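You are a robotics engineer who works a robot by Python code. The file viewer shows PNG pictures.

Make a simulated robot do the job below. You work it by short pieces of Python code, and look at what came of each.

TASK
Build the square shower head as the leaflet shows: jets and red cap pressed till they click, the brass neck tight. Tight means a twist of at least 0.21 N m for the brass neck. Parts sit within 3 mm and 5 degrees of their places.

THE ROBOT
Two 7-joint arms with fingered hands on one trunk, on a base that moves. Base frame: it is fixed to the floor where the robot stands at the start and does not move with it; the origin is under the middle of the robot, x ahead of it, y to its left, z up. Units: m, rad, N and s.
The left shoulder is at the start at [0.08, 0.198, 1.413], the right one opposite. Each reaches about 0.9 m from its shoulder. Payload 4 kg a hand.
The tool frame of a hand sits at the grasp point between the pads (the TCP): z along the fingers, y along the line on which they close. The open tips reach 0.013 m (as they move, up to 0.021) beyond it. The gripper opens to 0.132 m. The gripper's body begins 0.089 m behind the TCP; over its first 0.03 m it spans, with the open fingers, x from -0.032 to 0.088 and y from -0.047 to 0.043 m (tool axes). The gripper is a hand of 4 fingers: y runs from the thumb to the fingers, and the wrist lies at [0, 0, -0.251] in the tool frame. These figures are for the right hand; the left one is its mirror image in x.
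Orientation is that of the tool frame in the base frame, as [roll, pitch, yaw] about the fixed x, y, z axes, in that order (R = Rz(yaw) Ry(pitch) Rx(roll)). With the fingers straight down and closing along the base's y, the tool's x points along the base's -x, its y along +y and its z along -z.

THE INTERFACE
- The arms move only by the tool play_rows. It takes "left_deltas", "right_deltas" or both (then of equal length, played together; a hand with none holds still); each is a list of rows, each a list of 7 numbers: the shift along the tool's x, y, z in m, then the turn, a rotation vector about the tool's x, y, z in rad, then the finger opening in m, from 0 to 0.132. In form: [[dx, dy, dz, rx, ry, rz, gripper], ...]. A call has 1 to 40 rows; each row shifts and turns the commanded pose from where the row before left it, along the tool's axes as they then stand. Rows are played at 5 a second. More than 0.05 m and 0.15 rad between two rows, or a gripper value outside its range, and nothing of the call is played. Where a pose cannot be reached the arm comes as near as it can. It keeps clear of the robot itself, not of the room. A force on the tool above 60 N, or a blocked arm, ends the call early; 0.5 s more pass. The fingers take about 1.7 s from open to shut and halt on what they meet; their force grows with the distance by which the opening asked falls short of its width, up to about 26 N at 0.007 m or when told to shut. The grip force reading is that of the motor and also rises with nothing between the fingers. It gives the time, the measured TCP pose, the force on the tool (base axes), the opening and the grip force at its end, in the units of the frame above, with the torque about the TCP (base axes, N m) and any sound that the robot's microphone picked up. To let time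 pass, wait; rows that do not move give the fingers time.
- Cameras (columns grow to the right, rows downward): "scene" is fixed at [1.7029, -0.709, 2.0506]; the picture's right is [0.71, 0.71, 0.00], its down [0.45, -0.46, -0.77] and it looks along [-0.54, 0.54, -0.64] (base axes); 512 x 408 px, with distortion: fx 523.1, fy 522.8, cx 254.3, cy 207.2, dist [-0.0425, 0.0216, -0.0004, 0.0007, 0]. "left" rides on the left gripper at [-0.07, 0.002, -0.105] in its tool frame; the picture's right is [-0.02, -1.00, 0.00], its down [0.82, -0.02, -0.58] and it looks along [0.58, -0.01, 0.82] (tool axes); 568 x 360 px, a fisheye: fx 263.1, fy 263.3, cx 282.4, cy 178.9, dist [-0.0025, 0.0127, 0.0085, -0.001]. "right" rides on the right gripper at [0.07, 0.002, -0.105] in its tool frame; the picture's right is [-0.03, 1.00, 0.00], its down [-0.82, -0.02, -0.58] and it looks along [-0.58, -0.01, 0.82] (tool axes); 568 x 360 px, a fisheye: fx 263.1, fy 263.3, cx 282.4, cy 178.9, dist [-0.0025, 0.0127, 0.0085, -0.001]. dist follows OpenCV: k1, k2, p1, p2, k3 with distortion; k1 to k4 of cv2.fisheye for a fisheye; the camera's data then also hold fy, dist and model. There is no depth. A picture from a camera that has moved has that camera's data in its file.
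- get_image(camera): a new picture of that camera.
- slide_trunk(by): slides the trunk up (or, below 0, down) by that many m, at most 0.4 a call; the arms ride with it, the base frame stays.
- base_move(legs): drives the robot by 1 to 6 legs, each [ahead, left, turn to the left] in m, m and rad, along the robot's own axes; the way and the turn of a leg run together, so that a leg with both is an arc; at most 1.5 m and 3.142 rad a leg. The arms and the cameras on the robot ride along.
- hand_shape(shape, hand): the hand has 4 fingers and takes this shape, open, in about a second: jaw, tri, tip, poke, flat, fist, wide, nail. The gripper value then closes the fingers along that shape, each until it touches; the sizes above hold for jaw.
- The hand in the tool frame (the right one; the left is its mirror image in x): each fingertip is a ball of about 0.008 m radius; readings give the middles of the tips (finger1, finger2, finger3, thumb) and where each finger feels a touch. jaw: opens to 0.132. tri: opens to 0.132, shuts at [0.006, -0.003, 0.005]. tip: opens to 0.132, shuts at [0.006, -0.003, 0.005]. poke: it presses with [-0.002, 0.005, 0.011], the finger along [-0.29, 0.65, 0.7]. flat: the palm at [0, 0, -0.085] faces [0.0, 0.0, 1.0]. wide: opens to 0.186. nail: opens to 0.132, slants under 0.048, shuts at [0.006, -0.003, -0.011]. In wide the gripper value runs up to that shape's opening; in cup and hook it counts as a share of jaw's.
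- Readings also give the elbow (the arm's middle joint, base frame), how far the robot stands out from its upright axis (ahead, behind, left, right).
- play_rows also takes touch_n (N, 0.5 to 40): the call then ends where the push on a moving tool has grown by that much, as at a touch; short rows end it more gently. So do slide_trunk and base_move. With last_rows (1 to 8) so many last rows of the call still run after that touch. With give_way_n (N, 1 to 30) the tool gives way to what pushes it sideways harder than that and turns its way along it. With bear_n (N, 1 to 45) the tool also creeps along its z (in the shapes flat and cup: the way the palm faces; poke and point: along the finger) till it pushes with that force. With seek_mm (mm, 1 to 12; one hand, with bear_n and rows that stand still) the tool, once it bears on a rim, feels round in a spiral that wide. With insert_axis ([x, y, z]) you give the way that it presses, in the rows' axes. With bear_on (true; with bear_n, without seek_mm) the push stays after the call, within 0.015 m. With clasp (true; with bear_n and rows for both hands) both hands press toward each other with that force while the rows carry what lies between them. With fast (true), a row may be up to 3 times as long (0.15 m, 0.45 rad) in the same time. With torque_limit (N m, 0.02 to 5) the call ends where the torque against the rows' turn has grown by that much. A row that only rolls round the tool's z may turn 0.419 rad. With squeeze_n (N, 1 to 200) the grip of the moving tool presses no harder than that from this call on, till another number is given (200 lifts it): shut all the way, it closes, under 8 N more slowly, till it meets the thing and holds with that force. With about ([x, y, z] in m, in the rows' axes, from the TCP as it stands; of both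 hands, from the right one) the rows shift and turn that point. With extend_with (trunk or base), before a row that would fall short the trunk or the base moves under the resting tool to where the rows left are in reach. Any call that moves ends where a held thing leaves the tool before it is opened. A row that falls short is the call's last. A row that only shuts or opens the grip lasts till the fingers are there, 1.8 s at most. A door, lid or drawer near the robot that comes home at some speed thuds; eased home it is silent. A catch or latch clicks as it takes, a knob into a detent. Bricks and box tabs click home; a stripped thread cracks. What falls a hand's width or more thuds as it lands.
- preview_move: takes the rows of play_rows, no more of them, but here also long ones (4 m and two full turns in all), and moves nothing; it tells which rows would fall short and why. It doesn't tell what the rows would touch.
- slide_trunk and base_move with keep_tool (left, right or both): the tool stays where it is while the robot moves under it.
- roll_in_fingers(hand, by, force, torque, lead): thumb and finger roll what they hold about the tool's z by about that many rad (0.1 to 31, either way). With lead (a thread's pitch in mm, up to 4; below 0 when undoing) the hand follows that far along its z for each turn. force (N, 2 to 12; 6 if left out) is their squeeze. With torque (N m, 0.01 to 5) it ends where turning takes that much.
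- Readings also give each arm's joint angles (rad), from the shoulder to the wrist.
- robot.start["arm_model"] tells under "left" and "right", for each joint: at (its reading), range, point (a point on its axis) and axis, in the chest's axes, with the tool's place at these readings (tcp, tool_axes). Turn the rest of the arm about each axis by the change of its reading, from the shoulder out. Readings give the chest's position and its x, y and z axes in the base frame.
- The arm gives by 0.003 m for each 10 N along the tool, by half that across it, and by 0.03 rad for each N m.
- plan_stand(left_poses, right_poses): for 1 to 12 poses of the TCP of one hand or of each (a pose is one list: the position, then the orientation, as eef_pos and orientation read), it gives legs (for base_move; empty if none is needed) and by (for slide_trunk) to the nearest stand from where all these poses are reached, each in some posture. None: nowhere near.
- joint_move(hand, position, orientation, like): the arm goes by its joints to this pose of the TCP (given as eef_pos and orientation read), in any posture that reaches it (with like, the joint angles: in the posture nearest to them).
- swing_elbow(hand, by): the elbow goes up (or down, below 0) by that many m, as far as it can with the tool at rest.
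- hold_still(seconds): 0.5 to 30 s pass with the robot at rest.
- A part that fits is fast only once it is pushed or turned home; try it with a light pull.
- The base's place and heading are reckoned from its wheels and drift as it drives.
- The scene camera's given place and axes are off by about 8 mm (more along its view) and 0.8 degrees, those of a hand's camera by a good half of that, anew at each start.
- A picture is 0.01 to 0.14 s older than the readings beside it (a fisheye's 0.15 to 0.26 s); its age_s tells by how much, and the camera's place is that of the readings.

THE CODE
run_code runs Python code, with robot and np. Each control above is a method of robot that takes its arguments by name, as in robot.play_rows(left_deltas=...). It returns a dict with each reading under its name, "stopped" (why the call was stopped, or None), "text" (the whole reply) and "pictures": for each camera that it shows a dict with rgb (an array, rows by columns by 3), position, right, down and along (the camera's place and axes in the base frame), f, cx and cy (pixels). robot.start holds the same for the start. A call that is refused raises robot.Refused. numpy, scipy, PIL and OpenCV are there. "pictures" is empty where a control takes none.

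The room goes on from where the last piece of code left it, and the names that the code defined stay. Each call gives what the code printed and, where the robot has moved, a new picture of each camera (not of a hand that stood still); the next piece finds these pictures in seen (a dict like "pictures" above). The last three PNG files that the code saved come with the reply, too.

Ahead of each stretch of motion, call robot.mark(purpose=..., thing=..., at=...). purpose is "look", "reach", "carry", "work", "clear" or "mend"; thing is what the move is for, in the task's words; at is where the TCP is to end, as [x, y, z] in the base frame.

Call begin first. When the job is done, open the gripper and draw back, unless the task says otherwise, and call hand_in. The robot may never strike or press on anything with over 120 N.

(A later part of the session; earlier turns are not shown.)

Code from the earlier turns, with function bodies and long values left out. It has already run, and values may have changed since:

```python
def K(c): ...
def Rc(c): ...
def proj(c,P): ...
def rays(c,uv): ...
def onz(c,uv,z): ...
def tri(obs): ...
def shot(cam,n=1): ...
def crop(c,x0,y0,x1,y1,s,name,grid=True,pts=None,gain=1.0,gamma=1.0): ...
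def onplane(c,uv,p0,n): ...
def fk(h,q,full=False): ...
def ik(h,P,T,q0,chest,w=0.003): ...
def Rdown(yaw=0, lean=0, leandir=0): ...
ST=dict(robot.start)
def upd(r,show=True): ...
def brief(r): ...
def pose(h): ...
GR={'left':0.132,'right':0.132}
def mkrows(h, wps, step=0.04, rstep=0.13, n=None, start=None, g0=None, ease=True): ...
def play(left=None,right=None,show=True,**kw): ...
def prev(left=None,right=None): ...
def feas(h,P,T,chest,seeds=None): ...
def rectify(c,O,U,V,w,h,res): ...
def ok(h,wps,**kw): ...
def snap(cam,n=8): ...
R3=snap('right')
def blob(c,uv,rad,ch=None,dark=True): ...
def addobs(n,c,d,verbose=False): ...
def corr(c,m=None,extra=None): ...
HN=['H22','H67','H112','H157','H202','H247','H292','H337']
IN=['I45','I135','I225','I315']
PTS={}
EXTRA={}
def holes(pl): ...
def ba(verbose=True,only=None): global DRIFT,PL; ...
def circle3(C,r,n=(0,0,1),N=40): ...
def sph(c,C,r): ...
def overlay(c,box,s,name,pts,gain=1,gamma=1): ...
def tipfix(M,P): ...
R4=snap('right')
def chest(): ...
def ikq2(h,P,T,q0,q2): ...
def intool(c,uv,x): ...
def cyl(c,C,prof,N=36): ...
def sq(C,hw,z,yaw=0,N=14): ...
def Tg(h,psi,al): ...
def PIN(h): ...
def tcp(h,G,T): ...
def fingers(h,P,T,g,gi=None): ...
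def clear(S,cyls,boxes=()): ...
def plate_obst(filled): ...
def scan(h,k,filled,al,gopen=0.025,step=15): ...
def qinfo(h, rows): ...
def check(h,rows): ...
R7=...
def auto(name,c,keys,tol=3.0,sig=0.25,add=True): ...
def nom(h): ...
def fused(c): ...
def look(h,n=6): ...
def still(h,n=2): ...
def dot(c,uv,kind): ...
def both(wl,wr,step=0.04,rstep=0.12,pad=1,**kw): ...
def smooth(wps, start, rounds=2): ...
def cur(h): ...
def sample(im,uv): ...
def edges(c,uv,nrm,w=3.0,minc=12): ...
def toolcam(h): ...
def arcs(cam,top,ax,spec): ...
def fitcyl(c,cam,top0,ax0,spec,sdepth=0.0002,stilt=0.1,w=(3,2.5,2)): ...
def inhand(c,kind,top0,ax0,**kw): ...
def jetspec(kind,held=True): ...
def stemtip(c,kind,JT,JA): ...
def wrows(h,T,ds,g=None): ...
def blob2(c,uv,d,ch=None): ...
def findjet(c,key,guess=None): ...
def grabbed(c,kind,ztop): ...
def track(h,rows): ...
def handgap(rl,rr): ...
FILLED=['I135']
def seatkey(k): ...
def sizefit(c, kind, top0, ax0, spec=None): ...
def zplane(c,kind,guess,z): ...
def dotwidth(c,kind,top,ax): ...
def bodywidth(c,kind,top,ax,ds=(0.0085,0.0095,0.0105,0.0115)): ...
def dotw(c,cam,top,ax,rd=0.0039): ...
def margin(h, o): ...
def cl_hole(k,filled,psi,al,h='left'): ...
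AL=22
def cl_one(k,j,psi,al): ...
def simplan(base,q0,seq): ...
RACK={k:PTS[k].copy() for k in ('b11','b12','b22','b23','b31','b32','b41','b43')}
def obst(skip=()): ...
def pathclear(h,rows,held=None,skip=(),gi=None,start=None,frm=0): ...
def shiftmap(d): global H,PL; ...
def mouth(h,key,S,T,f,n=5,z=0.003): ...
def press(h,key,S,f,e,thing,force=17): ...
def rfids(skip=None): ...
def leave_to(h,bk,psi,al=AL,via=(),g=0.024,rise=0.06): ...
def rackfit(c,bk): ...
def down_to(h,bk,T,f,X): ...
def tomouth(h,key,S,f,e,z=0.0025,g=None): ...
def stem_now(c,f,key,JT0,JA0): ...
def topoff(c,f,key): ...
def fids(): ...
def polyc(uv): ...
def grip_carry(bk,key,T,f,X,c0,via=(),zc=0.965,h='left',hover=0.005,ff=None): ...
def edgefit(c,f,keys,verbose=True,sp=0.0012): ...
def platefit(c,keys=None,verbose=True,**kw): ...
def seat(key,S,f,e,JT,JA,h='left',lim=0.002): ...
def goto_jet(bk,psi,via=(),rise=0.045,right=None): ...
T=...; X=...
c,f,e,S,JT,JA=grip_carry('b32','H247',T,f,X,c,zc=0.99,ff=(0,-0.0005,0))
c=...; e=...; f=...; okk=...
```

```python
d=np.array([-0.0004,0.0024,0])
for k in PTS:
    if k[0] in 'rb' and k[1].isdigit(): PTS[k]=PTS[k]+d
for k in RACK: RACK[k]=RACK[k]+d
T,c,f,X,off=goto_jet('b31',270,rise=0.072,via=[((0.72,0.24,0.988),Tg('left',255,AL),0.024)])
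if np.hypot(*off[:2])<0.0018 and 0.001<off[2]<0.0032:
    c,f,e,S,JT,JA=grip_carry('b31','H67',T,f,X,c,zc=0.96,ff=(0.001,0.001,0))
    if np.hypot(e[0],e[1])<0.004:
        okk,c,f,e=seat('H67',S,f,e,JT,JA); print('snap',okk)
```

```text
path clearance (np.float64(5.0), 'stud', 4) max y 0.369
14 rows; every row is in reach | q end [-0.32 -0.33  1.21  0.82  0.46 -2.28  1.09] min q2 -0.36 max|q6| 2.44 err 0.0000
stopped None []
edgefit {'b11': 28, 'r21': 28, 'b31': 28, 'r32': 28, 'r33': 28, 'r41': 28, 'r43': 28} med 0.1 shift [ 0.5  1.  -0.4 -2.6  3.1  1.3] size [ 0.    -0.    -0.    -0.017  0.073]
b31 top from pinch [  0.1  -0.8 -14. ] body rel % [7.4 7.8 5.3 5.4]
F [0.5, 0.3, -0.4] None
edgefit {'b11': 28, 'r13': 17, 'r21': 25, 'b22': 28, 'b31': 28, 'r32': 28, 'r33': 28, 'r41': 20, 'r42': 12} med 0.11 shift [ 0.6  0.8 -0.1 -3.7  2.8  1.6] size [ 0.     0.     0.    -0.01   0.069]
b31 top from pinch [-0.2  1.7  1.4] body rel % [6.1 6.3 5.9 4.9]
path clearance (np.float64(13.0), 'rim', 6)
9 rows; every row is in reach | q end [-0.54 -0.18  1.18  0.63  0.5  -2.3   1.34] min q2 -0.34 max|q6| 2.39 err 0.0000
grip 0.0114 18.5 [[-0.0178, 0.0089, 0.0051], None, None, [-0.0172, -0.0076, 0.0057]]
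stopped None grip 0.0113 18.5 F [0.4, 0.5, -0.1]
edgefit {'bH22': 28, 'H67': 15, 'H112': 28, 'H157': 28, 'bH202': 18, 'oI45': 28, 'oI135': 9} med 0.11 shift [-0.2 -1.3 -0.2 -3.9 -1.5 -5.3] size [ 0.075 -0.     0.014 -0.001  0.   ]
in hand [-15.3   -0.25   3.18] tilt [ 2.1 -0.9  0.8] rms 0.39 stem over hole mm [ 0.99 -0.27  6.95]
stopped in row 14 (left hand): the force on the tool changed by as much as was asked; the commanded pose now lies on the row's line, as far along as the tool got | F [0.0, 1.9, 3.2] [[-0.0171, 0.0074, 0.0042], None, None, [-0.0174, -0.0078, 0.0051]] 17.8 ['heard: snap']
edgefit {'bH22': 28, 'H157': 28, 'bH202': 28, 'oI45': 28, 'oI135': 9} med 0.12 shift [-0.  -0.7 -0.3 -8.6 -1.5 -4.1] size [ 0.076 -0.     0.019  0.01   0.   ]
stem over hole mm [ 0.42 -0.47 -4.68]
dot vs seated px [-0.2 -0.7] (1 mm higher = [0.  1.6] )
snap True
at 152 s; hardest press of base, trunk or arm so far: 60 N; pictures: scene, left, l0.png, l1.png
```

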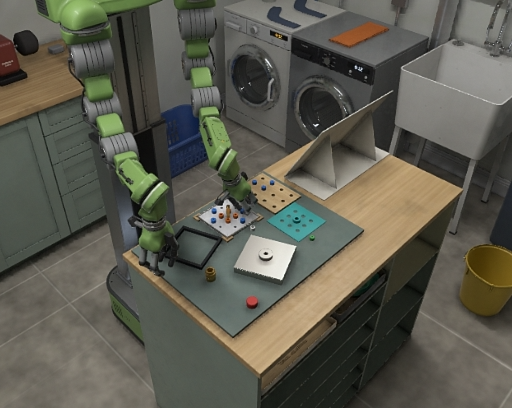

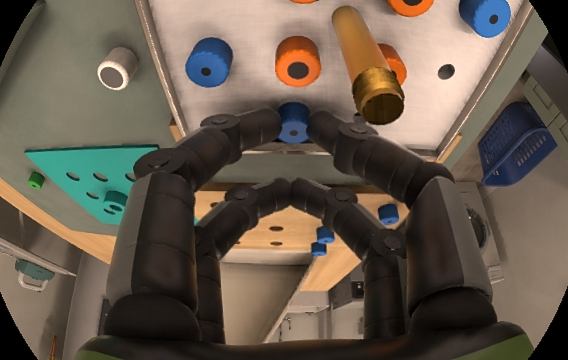

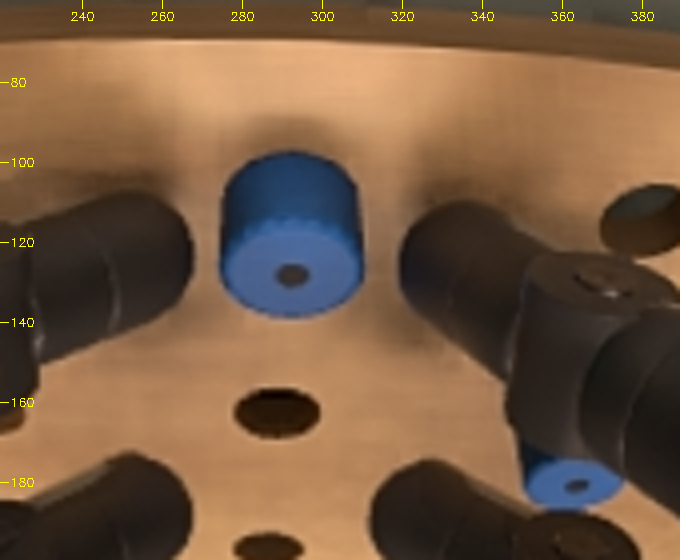

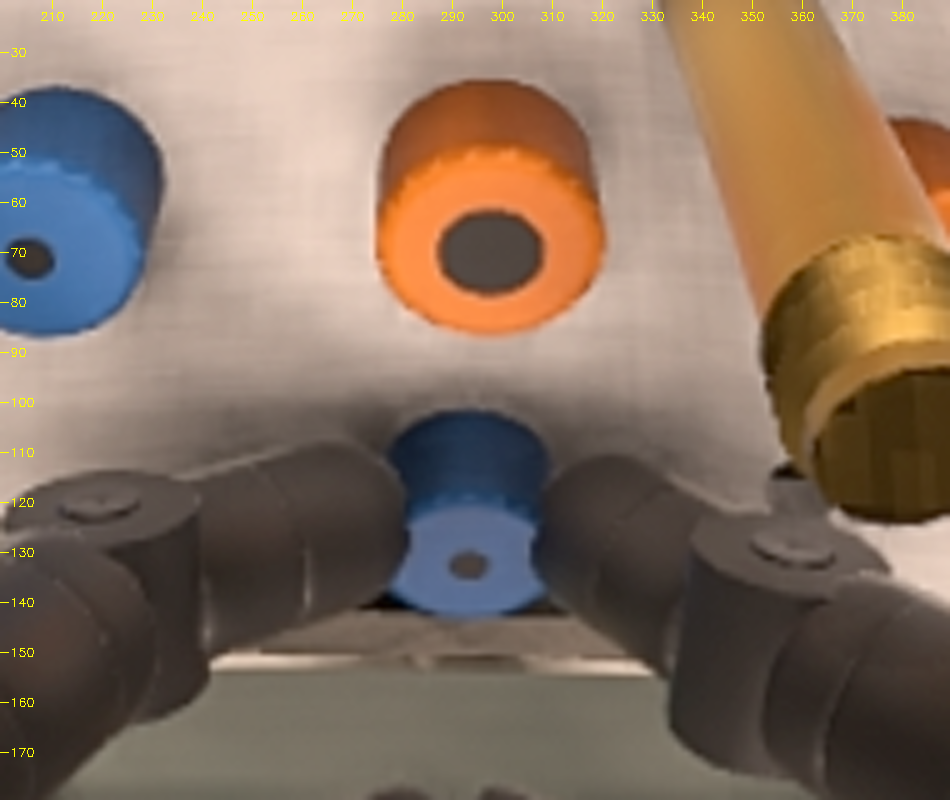

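```python
def fids():
    for k in FILLED: PTS[seatkey(k)]=PTS[k]+[0,0,0.0123 if k[0]=='I' else 0.0124]
    return [seatkey(k) if k in FILLED else k for k in HN+IN]
def cycle(bk,key,psi,rise,via,zc,cvia=(),ff=(0.0005,0.0005,0)):
    global T,c,f,X,off,e,S,JT,JA
    T,c,f,X,off=goto_jet(bk,psi,rise=rise,via=via)
    if not(np.hypot(*off[:2])<0.0019 and 0.001<off[2]<0.0032): print('pinch off'); return
    c,f,e,S,JT,JA=grip_carry(bk,key,T,f,X,c,zc=zc,via=cvia,ff=ff)
    if np.hypot(e[0],e[1])>0.004: print('aim off'); return
    okk,c,f,e=seat(key,S,f,e,JT,JA); print('snap',okk)
cycle('b23','H292',300,0.045,[],0.99)
```

```text
path clearance (np.float64(12.0), 'b23', 10) max y 0.463
13 rows; every row is in reach | q end [-0.08 -0.51  1.41  0.74  0.55 -2.35  1.42] min q2 -0.53 max|q6| 2.41 err 0.0000
stopped None []
edgefit {'b11': 28, 'b12': 28, 'r13': 16, 'b22': 28, 'b23': 28, 'r33': 28, 'r43': 23} med 0.15 shift [ 0.7  1.5 -0.6 -1.2  0.6 -0.6] size [0.    0.    0.    0.001 0.082]
b23 top from pinch [ -0.7  -2.9 -15.2] body rel % [5.6 6.2 5.1 4.8]
F [-0.4, -0.5, 0.5] None
edgefit {'b11': 28, 'b12': 28, 'b22': 28, 'b23': 28, 'r33': 28, 'r43': 28} med 0.13 shift [ 0.5  1.5 -0.1 -0.5  0.9 -2.1] size [ 0.    -0.     0.     0.007  0.081]
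b23 top from pinch [ 1.9 -0.2  1.9] body rel % [6.6 5.2 4.4 5. ]
pinch off
at 157 s; hardest press of base, trunk or arm so far: 60 N; pictures: scene, left, l0.png
```

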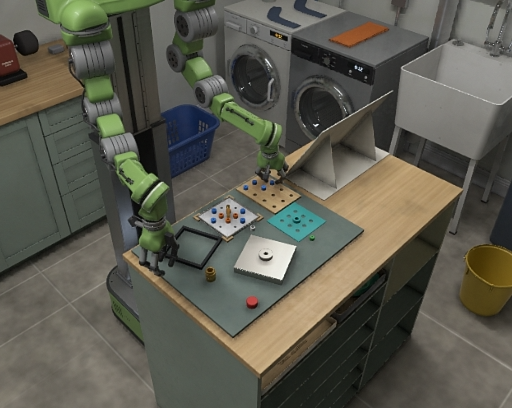

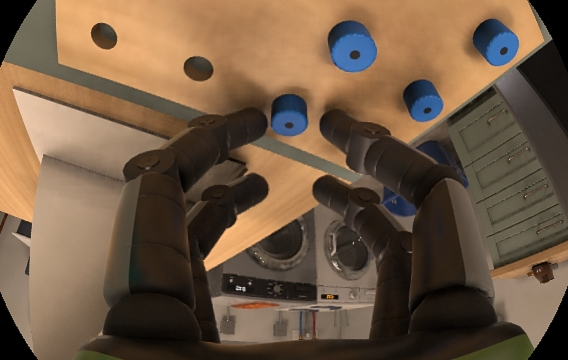

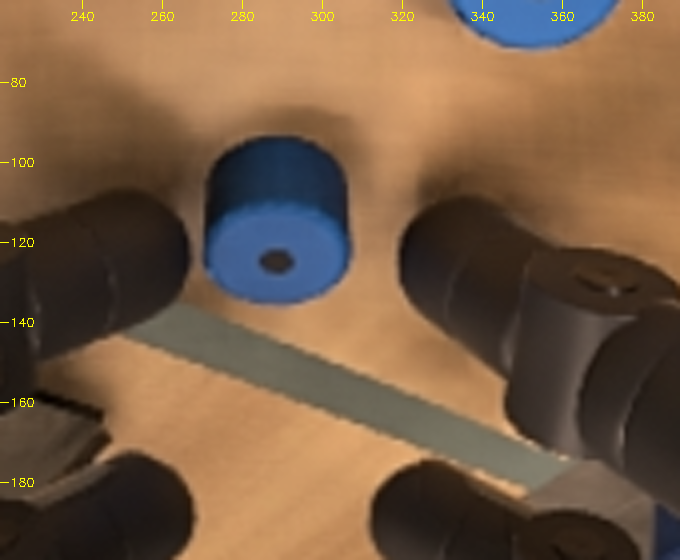

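```python
Xc=X-f['T'][:,1]*(off@f['T'][:,1])
c,f,e,S,JT,JA=grip_carry('b23','H292',T,f,Xc,c,zc=0.99,ff=(0.0005,0.0015,0))
if np.hypot(e[0],e[1])<0.004:
    okk,c,f,e=seat('H292',S,f,e,JT,JA); print('snap',okk)
```

```text
path clearance (np.float64(3.9), 'stud', 13)
17 rows; every row is in reach | q end [-0.65  0.31  0.94  0.22  0.7  -2.31  2.01] min q2 -0.57 max|q6| 2.56 err 0.0000
grip 0.0112 18.6 [[-0.0186, 0.0086, 0.0049], None, None, [-0.0196, -0.0081, 0.005]]
stopped None grip 0.0111 17.9 F [-0.3, 0.1, -0.3]
edgefit {'bH67': 28, 'H157': 10, 'bH202': 28, 'H292': 10, 'H337': 17, 'oI45': 28, 'oI225': 28, 'oI315': 19} med 0.12 shift [ 0.  -0.6  0.2  0.3  1.6 -0.6] size [ 0.046 -0.    -0.012 -0.013  0.   ]
in hand [-18.23   0.23   1.89] tilt [-0.6  0.2 -0.3] rms 0.3 stem over hole mm [ 0.57 -0.54  6.9 ]
stopped in row 13 (left hand): the force on the tool changed by as much as was asked; the commanded pose now lies on the row's line, as far along as the tool got | F [-2.9, 1.6, 4.0] [[-0.0182, 0.0083, 0.005], None, None, [-0.0194, -0.0089, 0.0055]] 17.8 ['heard: snap']
edgefit {'H337': 10, 'oI45': 10, 'oI225': 6, 'oI315': 28} med 0.12 shift [-0.8 -0.7 -1.1  1.   0.5  0.6] size [0.005 0.    0.006 0.    0.   ]
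stem over hole mm [ 0.76 -0.14 -4.72]
dot vs seated px [-0.3 -0.6] (1 mm higher = [0.1 1.6] )
snap True
at 164 s; hardest press of base, trunk or arm so far: 60 N; pictures: scene, left, l1.png
```

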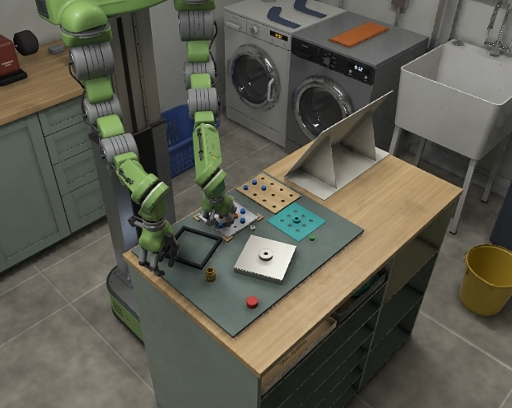

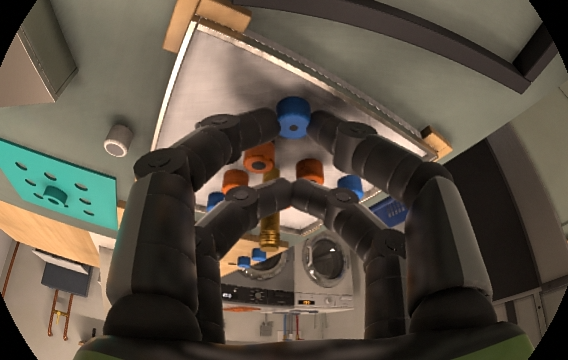

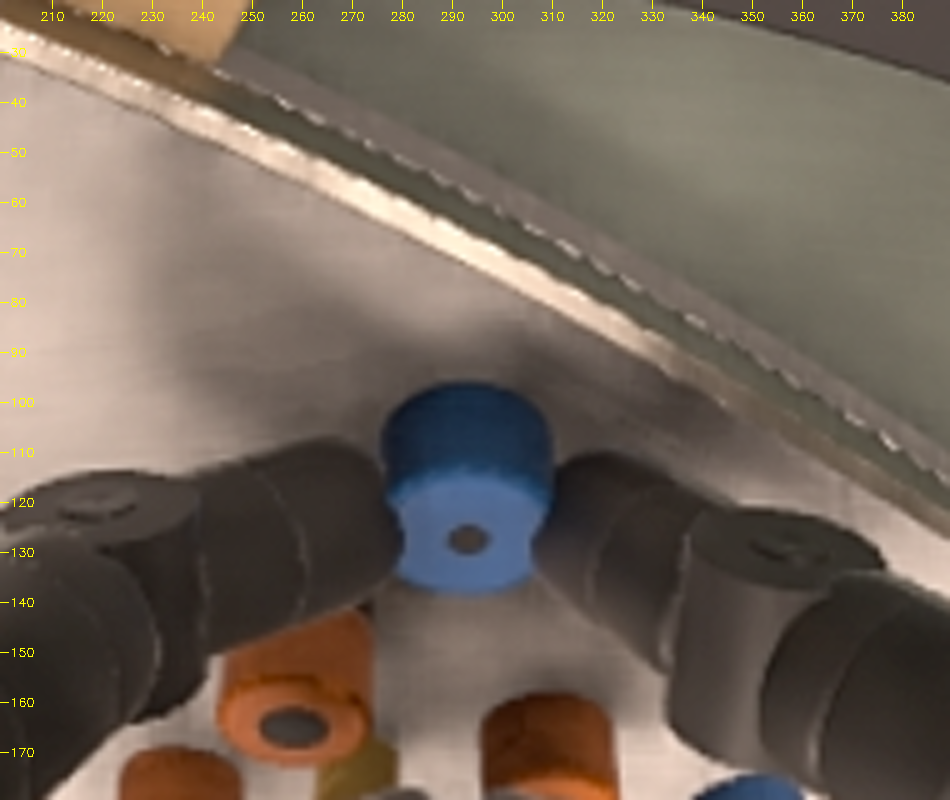

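```python
def cycle(bk,key,psi,rise,via,zc,cvia=(),ff=(0.0005,0.001,0)):
    global T,c,f,X,off,e,S,JT,JA
    T,c,f,X,off=goto_jet(bk,psi,rise=rise,via=via)
    lat=off@f['T'][:,1]; rest=off-f['T'][:,1]*lat
    if not(np.hypot(*rest[:2])<0.0019 and abs(lat)<0.0022 and 0.001<off[2]<0.0032): print('pinch off'); return
    c,f,e,S,JT,JA=grip_carry(bk,key,T,f,X-f['T'][:,1]*lat,c,zc=zc,via=cvia,ff=ff)
    if np.hypot(e[0],e[1])>0.004: print('aim off'); return
    okk,c,f,e=seat(key,S,f,e,JT,JA); print('snap',okk)
print(ST['left_joint angles'])
cycle('b22','H112',310,0.072,[((0.70,0.27,0.988),Tg('left',305,AL),0.024)],0.96)
```

```text
[-0.648, 0.321, 0.948, 0.175, 0.67, -2.255, 1.984]
path clearance (np.float64(7.0), 'stud', 4) max y 0.421
15 rows; every row is in reach | q end [-0.17 -0.47  1.53  0.52  0.65 -2.4   1.74] min q2 -0.47 max|q6| 2.52 err 0.0000
stopped None []
edgefit {'b11': 28, 'r13': 28, 'r21': 28, 'b22': 28, 'r32': 28, 'r33': 28, 'r43': 28} med 0.11 shift [ 1.   1.5 -0.8 -4.7  0.3 -0.2] size [ 0.     0.     0.    -0.002  0.081]
b22 top from pinch [ -1.   -1.9 -16. ] body rel % [3.7 4.7 6.4 5. ]
F [0.1, 0.0, 1.4] None
edgefit {'b11': 28, 'b12': 9, 'r13': 28, 'r21': 28, 'b22': 28, 'r23': 21, 'r32': 28, 'r33': 28, 'r42': 14, 'r43': 28} med 0.13 shift [ 1.7  1.2 -1.3 -3.7  0.5 -2. ] size [ 0.     0.    -0.    -0.01   0.079]
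b22 top from pinch [-0.3  0.2  2.6] body rel % [3.9 7.4 5.3 5.3]
path clearance (np.float64(8.7), 'H67', 7)
10 rows; every row is in reach | q end [-0.49 -0.17  1.37  0.33  0.78 -2.43  2.1 ] min q2 -0.46 max|q6| 2.53 err 0.0000
grip 0.0108 8.2 [[-0.0176, 0.0077, 0.0063], None, None, [-0.0188, -0.0095, 0.0059]]
stopped None grip 0.0097 7.3 F [0.0, -0.4, 0.1]
edgefit {'bH67': 28, 'H112': 10, 'H157': 10, 'bH202': 28, 'oI45': 28, 'oI135': 22, 'oI225': 28} med 0.16 shift [ 0.6  0.7  0.6  4.4  2.  -2.7] size [ 0.075 -0.     0.011 -0.002  0.   ]
in hand [-17.12  -0.77   1.99] tilt [ 0.5 -0.5  0.2] rms 0.36 stem over hole mm [-1.23 -0.    3.69]
stopped in row 11 (left hand): the force on the tool changed by as much as was asked; the commanded pose now lies on the row's line, as far along as the tool got | F [-2.1, 3.8, 3.2] [[-0.0186, 0.0088, 0.0063], None, None, [-0.018, -0.0079, 0.0051]] 18.2 ['heard: snap']
edgefit {'bH67': 28, 'bH202': 28, 'oI45': 28, 'oI135': 24, 'oI225': 28} med 0.12 shift [ 0.6 -0.2 -0.2  7.   9.4 -4.1] size [-0.     0.     0.009 -0.002  0.   ]
stem over hole mm [-0.03 -0.69 -4.14]
dot vs seated px [ 0.  -0.4] (1 mm higher = [0.  1.7] )
snap True
at 177 s; hardest press of base, trunk or arm so far: 60 N; pictures: scene, left, l0.png, l1.png
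```

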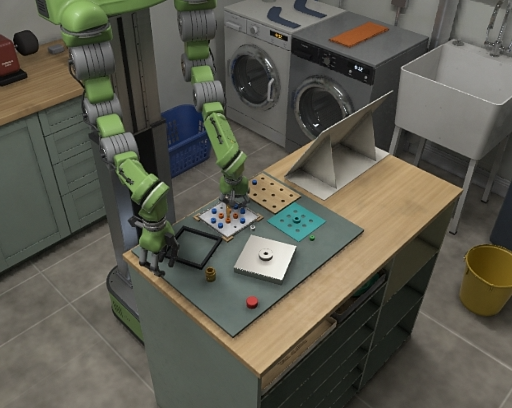

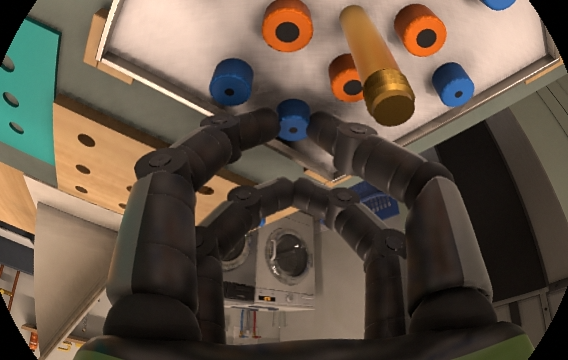

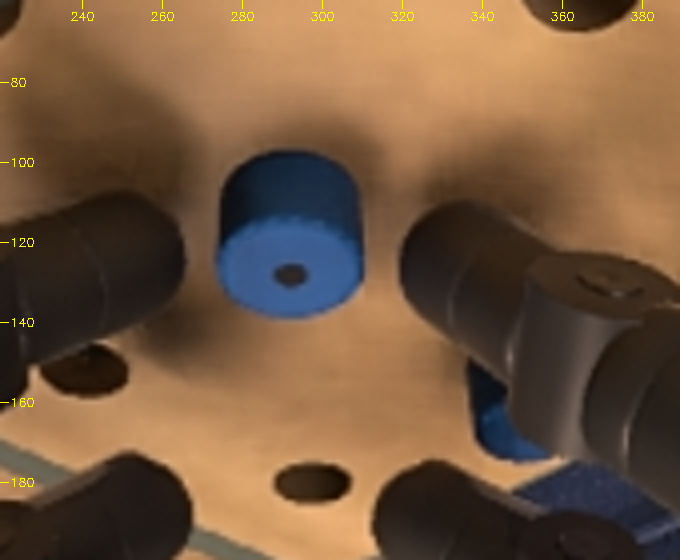

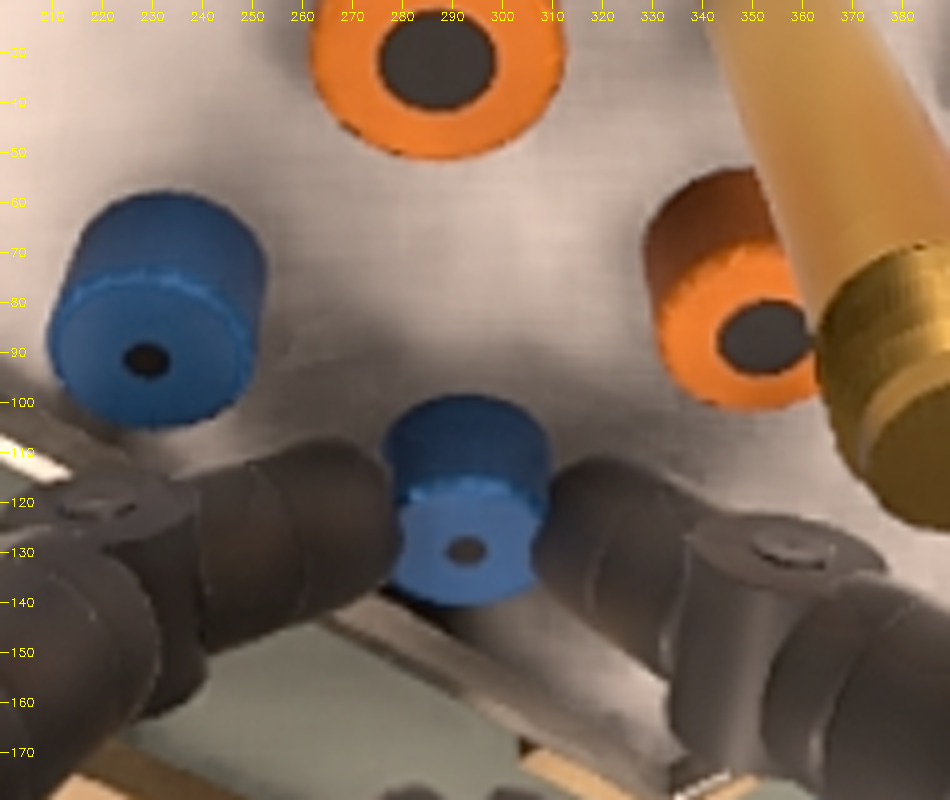

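```python
def check(h,rows):
    t=robot.preview_move(**{h+'_deltas':rows})['text']; o=qinfo(h,rows); m=np.array(margin(h,o)); sc=(m[:,0]+0.037)*0.5+(m[:,1]-0.181); i=np.argmin(sc)
    print(len(rows),'rows;',t.split('\n')[0],'| q end',o[-1,:7].round(2),'nearest link point',m[i],'max|q6| %.2f err %.4f'%(np.abs(o[:,5]).max(),o[:,7].max()))
    return 'every row is in reach' in t and (sc.min()>0.02 or m[i,0]>0.0)
print(ST['left_joint angles'])
cycle('b12','H157',320,0.04,[],0.96,cvia=[(0.635,0.27)])
```

```text
[-0.494, -0.166, 1.342, 0.333, 0.74, -2.375, 2.077]
path clearance (np.float64(12.0), 'b12', 9) max y 0.422
12 rows; every row is in reach | q end [-0.16 -0.67  1.56  0.73  0.8  -2.53  2.  ] nearest link point [-0.024  0.214] max|q6| 2.59 err 0.0000
stopped None []
edgefit {'b11': 28, 'b12': 28, 'r22': 28, 'r23': 28, 'r33': 28} med 0.08 shift [ 1.   1.5 -1.2 -1.4 -0.8 -0.6] size [ 0.     0.    -0.     0.001  0.084]
b12 top from pinch [ -0.8  -0.5 -15.2] body rel % [4.8 1.2 2.8 3.8]
F [-0.6, 0.6, 0.0] None
edgefit {'b11': 28, 'b12': 28, 'r13': 9, 'r22': 28, 'r23': 28, 'r33': 28} med 0.09 shift [ 1.3  1.8 -0.9 -1.3  0.4 -0.7] size [-0.     0.     0.     0.002  0.08 ]
b12 top from pinch [-0.7 -0.2  2.1] body rel % [2.  3.8 3.8 4.6]
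path clearance (np.float64(9.6), 'H202', 9)
12 rows; every row is in reach | q end [-0.57 -0.23  1.36  0.44  0.98 -2.56  2.47] nearest link point [-0.027  0.215] max|q6| 2.70 err 0.0000
grip 0.0122 17.4 [[-0.0191, 0.008, 0.0038], None, None, [-0.0183, -0.0076, 0.0045]]
stopped None grip 0.0122 18.3 F [0.7, -0.4, 0.0]
edgefit {'bH67': 28, 'bH112': 28, 'H157': 16, 'bH202': 28, 'oI45': 21, 'oI135': 9, 'oI225': 28} med 0.12 shift [ 0.   0.7  0.9  2.4  2.3 -2.6] size [0.032 0.    0.012 0.003 0.   ]
in hand [-16.67  -0.67   2.2 ] tilt [-0.4  0.  -0.1] rms 0.25 stem over hole mm [-0.67  0.52  5.87]
stopped in row 11 (left hand): the force on the tool changed by as much as was asked; the commanded pose now lies on the row's line, as far along as the tool got | F [-1.0, 3.4, 3.6] [[-0.0182, 0.0086, 0.0045], None, None, [-0.018, -0.0081, 0.0048]] 18.4 ['heard: snap']
edgefit {'bH67': 28, 'bH112': 28, 'bH202': 28, 'oI45': 28, 'oI135': 8, 'oI225': 28} med 0.13 shift [-0.2  0.2  0.3  1.1  5.  -1.8] size [0.    0.    0.012 0.008 0.   ]
stem over hole mm [ 0.4  -0.23 -4.49]
dot vs seated px [-0.4 -0.2] (1 mm higher = [0.  1.7] )
snap True
at 189 s; hardest press of base, trunk or arm so far: 60 N; pictures: scene, left, l0.png, l1.png
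```

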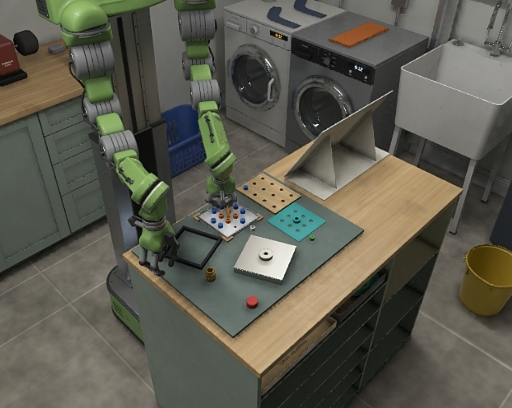

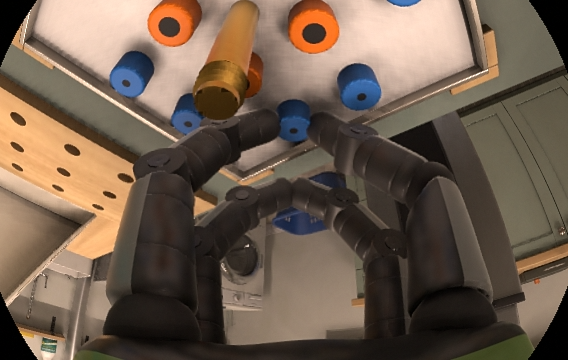

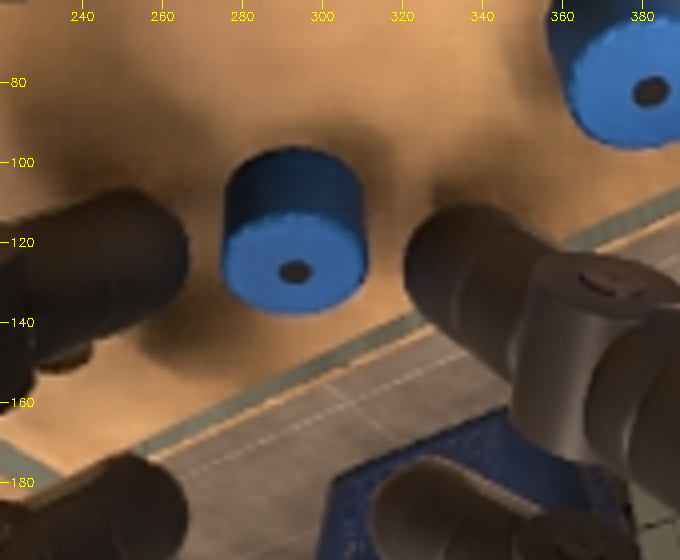

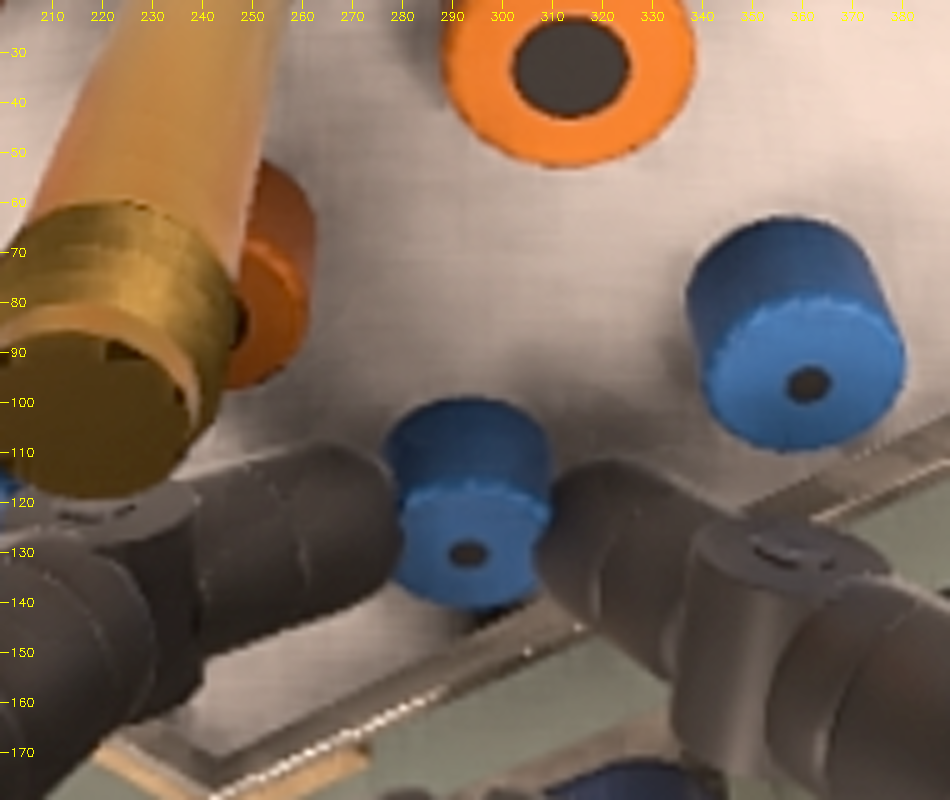

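```python
cycle('b11','H337',328,0.045,[((0.635,0.27,0.965),Tg('left',324,AL),0.024)],0.99,ff=(0.001,0.001,0))
```

```text
path clearance (np.float64(12.0), 'b11', 8) max y 0.379
11 rows; every row is in reach | q end [-0.25 -0.58  1.52  0.68  0.97 -2.63  2.33] nearest link point [-0.01  0.22] max|q6| 2.68 err 0.0000
stopped None []
edgefit {'b11': 28, 'r12': 8, 'r13': 8, 'r21': 28, 'r22': 28, 'r23': 28, 'r32': 15, 'r33': 28} med 0.1 shift [ 0.9  2.  -0.3 -4.3  0.7 -1. ] size [-0.    -0.    -0.    -0.007  0.084]
b11 top from pinch [ -0.   -0.7 -13.3] body rel % [ 2.6 -0.2  4.5  4.4]
F [-0.1, -0.1, 0.3] None
edgefit {'b11': 28, 'r21': 28, 'r22': 28, 'r23': 28, 'r32': 28, 'r33': 28} med 0.08 shift [ 0.5  2.4 -0.7 -1.2 -1.  -0.1] size [-0.     0.    -0.    -0.015  0.082]
b11 top from pinch [ 0.3 -0.7  0.5] body rel % [-0.7 -1.6  5.   4.1]
pinch off
at 194 s; hardest press of base, trunk or arm so far: 60 N; pictures: scene, left, l0.png
```

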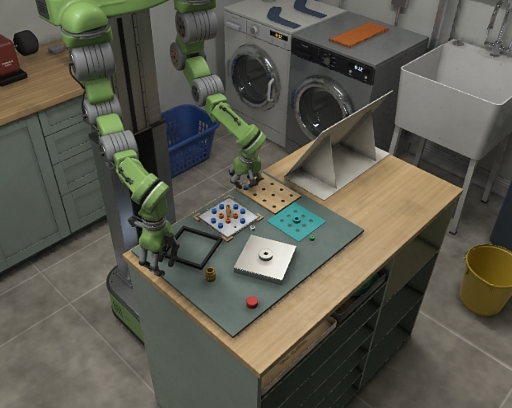

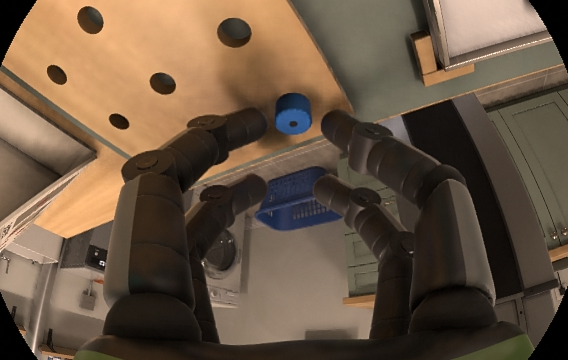

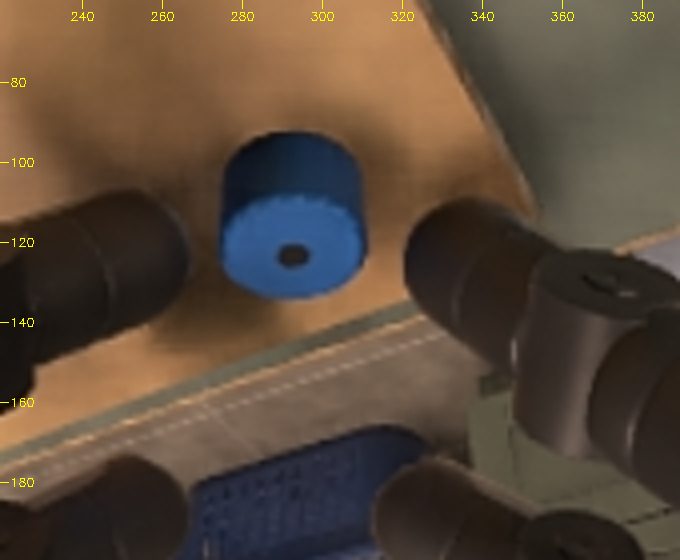

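```python
r=play(left=wrows('left',f['T'],[(off[0]*0.5,off[1]*0.5,-0.0015)])+still('left',2),show=False)
c=look('left'); f,X,off=rackfit(c,'b11')
lat=off@f['T'][:,1]; rest=off-f['T'][:,1]*lat
if np.hypot(*rest[:2])<0.0019 and 0.001<off[2]<0.0032:
    c,f,e,S,JT,JA=grip_carry('b11','H337',T,f,X-f['T'][:,1]*lat,c,zc=0.99,ff=(0.001,0.001,0))
    if np.hypot(e[0],e[1])<0.004:
        okk,c,f,e=seat('H337',S,f,e,JT,JA); print('snap',okk)
```

```text
edgefit {'b11': 28, 'r21': 28, 'r22': 28, 'r23': 28, 'r32': 28, 'r33': 28} med 0.08 shift [ 1.2  1.6  0.4 -2.  -1.4 -0.3] size [-0.    -0.    -0.    -0.01   0.081]
b11 top from pinch [ 0.3 -0.3  1.3] body rel % [-1.9 -2.1  4.9  3.8]
path clearance (np.float64(7.0), 'stud', 10)
14 rows; every row is in reach | q end [-0.49  0.42  0.71  0.4   0.94 -2.48  2.48] nearest link point [-0.016  0.221] max|q6| 2.83 err 0.0086
grip 0.0114 18.2 [[-0.0188, 0.0097, 0.004], None, None, [-0.0188, -0.0081, 0.0039]]
stopped None grip 0.0116 17.8 F [-1.6, -0.2, 0.2]
edgefit {'bH67': 28, 'bH202': 7, 'bH292': 14, 'oI45': 28, 'oI225': 28, 'oI315': 19} med 0.11 shift [-0.8  1.2  0.2  0.7 -3.6 -3.3] size [ 0.    -0.    -0.021 -0.019  0.   ]
in hand [-17.69   1.01   2.75] tilt [-1.   0.3 -0.4] rms 0.36 stem over hole mm [0.59 0.69 3.58]
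stopped in row 12 (left hand): the force on the tool changed by as much as was asked; the commanded pose now lies on the row's line, as far along as the tool got | F [-1.9, 2.3, 3.2] [[-0.0185, 0.0097, 0.0038], None, None, [-0.0191, -0.0076, 0.005]] 18.3 ['heard: snap']
edgefit {'bH67': 15, 'bH157': 9, 'oI45': 8, 'oI135': 6, 'oI315': 28} med 0.11 shift [-0.6  0.3 -0.1  0.  -0.9  1.3] size [-0.     0.    -0.003 -0.022  0.   ]
stem over hole mm [ 0.18 -0.12 -5.19]
dot vs seated px [-0.5 -0.3] (1 mm higher = [0.  1.6] )
snap True
at 202 s; hardest press of base, trunk or arm so far: 60 N; pictures: scene, left, l1.png
```

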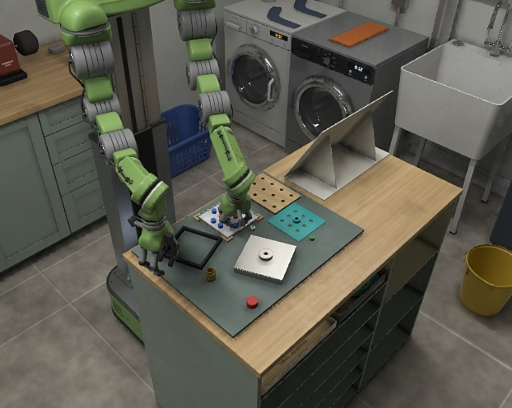

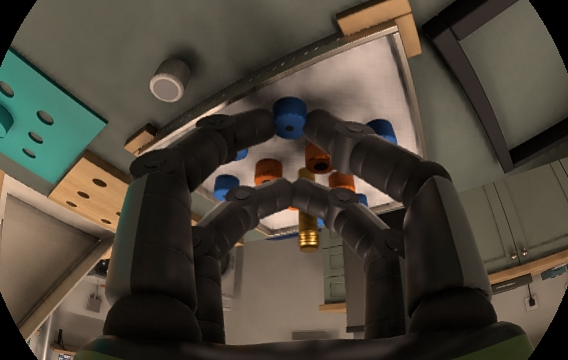

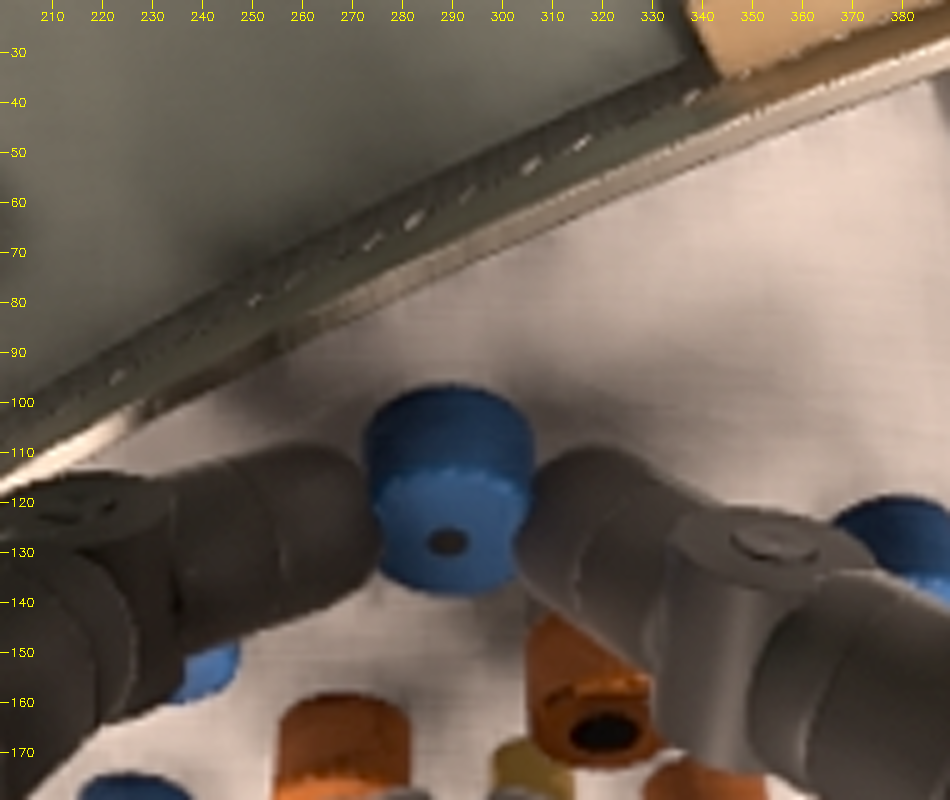

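```python
def boxpts(C,hw,z0,z1,yaw,inner=None,N=22):
    p=[sq(C,hw,z0,yaw,N),sq(C,hw,z1,yaw,N)]
    if inner: p+=[sq(C,inner,z1,yaw,N),sq(C,inner,z0,yaw,N)]
    return np.vstack(p)
cA=corr(R3,None,EXTRA['R3']); cB=corr(R4,None,EXTRA['R4']); cC=corr(R7,None,EXTRA['R7'])
print('corner near',tri([(cA,(282,82.5)),(cB,(301.3,122)),]))
for z in (0.9048,0.9068):
    g=onz(cA,[(282,82.5),(442.5,86.5),(288,216),(293.5,92.5),(433.5,94.5),(296,209.5)],z); print(z,g.round(4).tolist(),np.linalg.norm(g[1]-g[0]),np.linalg.norm(g[2]-g[0]),np.linalg.norm(g[4]-g[3]),np.linalg.norm(g[5]-g[3]))
g=onz(cA,[(282,82.5),(442.5,86.5),(288,216)],0.9068); GC=(g[1]+g[2])/2; GY=np.arctan2(*(g[2]-g[0])[[1,0]]); print(GC,np.degrees(GY))
overlay(R4,(190,100,400,290),7,'r1.png',proj(cB,boxpts(GC,0.07,0.8948,0.9068,GY,0.061)),gamma=0.6)
overlay(R7,(200,100,440,240),6,'r2.png',proj(cC,boxpts(GC,0.07,0.8948,0.9068,GY,0.061)),gamma=0.6)
```

```text
corner near (array([ 0.70155202, -0.08195309,  0.90463742]), [array([0. , 0.2]), array([ 0.1, -0.1])])
0.9048 [[0.7014, -0.082, 0.9048], [0.6502, 0.0493, 0.9048], [0.8333, -0.0314, 0.9048], [0.7064, -0.0708, 0.9048], [0.6608, 0.0446, 0.9048], [0.8219, -0.0265, 0.9048]] 0.1409309701119973 0.14135087980186048 0.12406819176265417 0.12367974640565584
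0.9068 [[0.7009, -0.0822, 0.9068], [0.6502, 0.0478, 0.9068], [0.8315, -0.0321, 0.9068], [0.7058, -0.071, 0.9068], [0.6607, 0.0432, 0.9068], [0.8202, -0.0273, 0.9068]] 0.1395449167088531 0.13996069659492533 0.12284798346296028 0.1224633584586392
[0.7408843  0.00788449 0.9068    ] 20.995610641836727
at 202 s; hardest press of base, trunk or arm so far: 60 N; pictures: r1.png, r2.png
```

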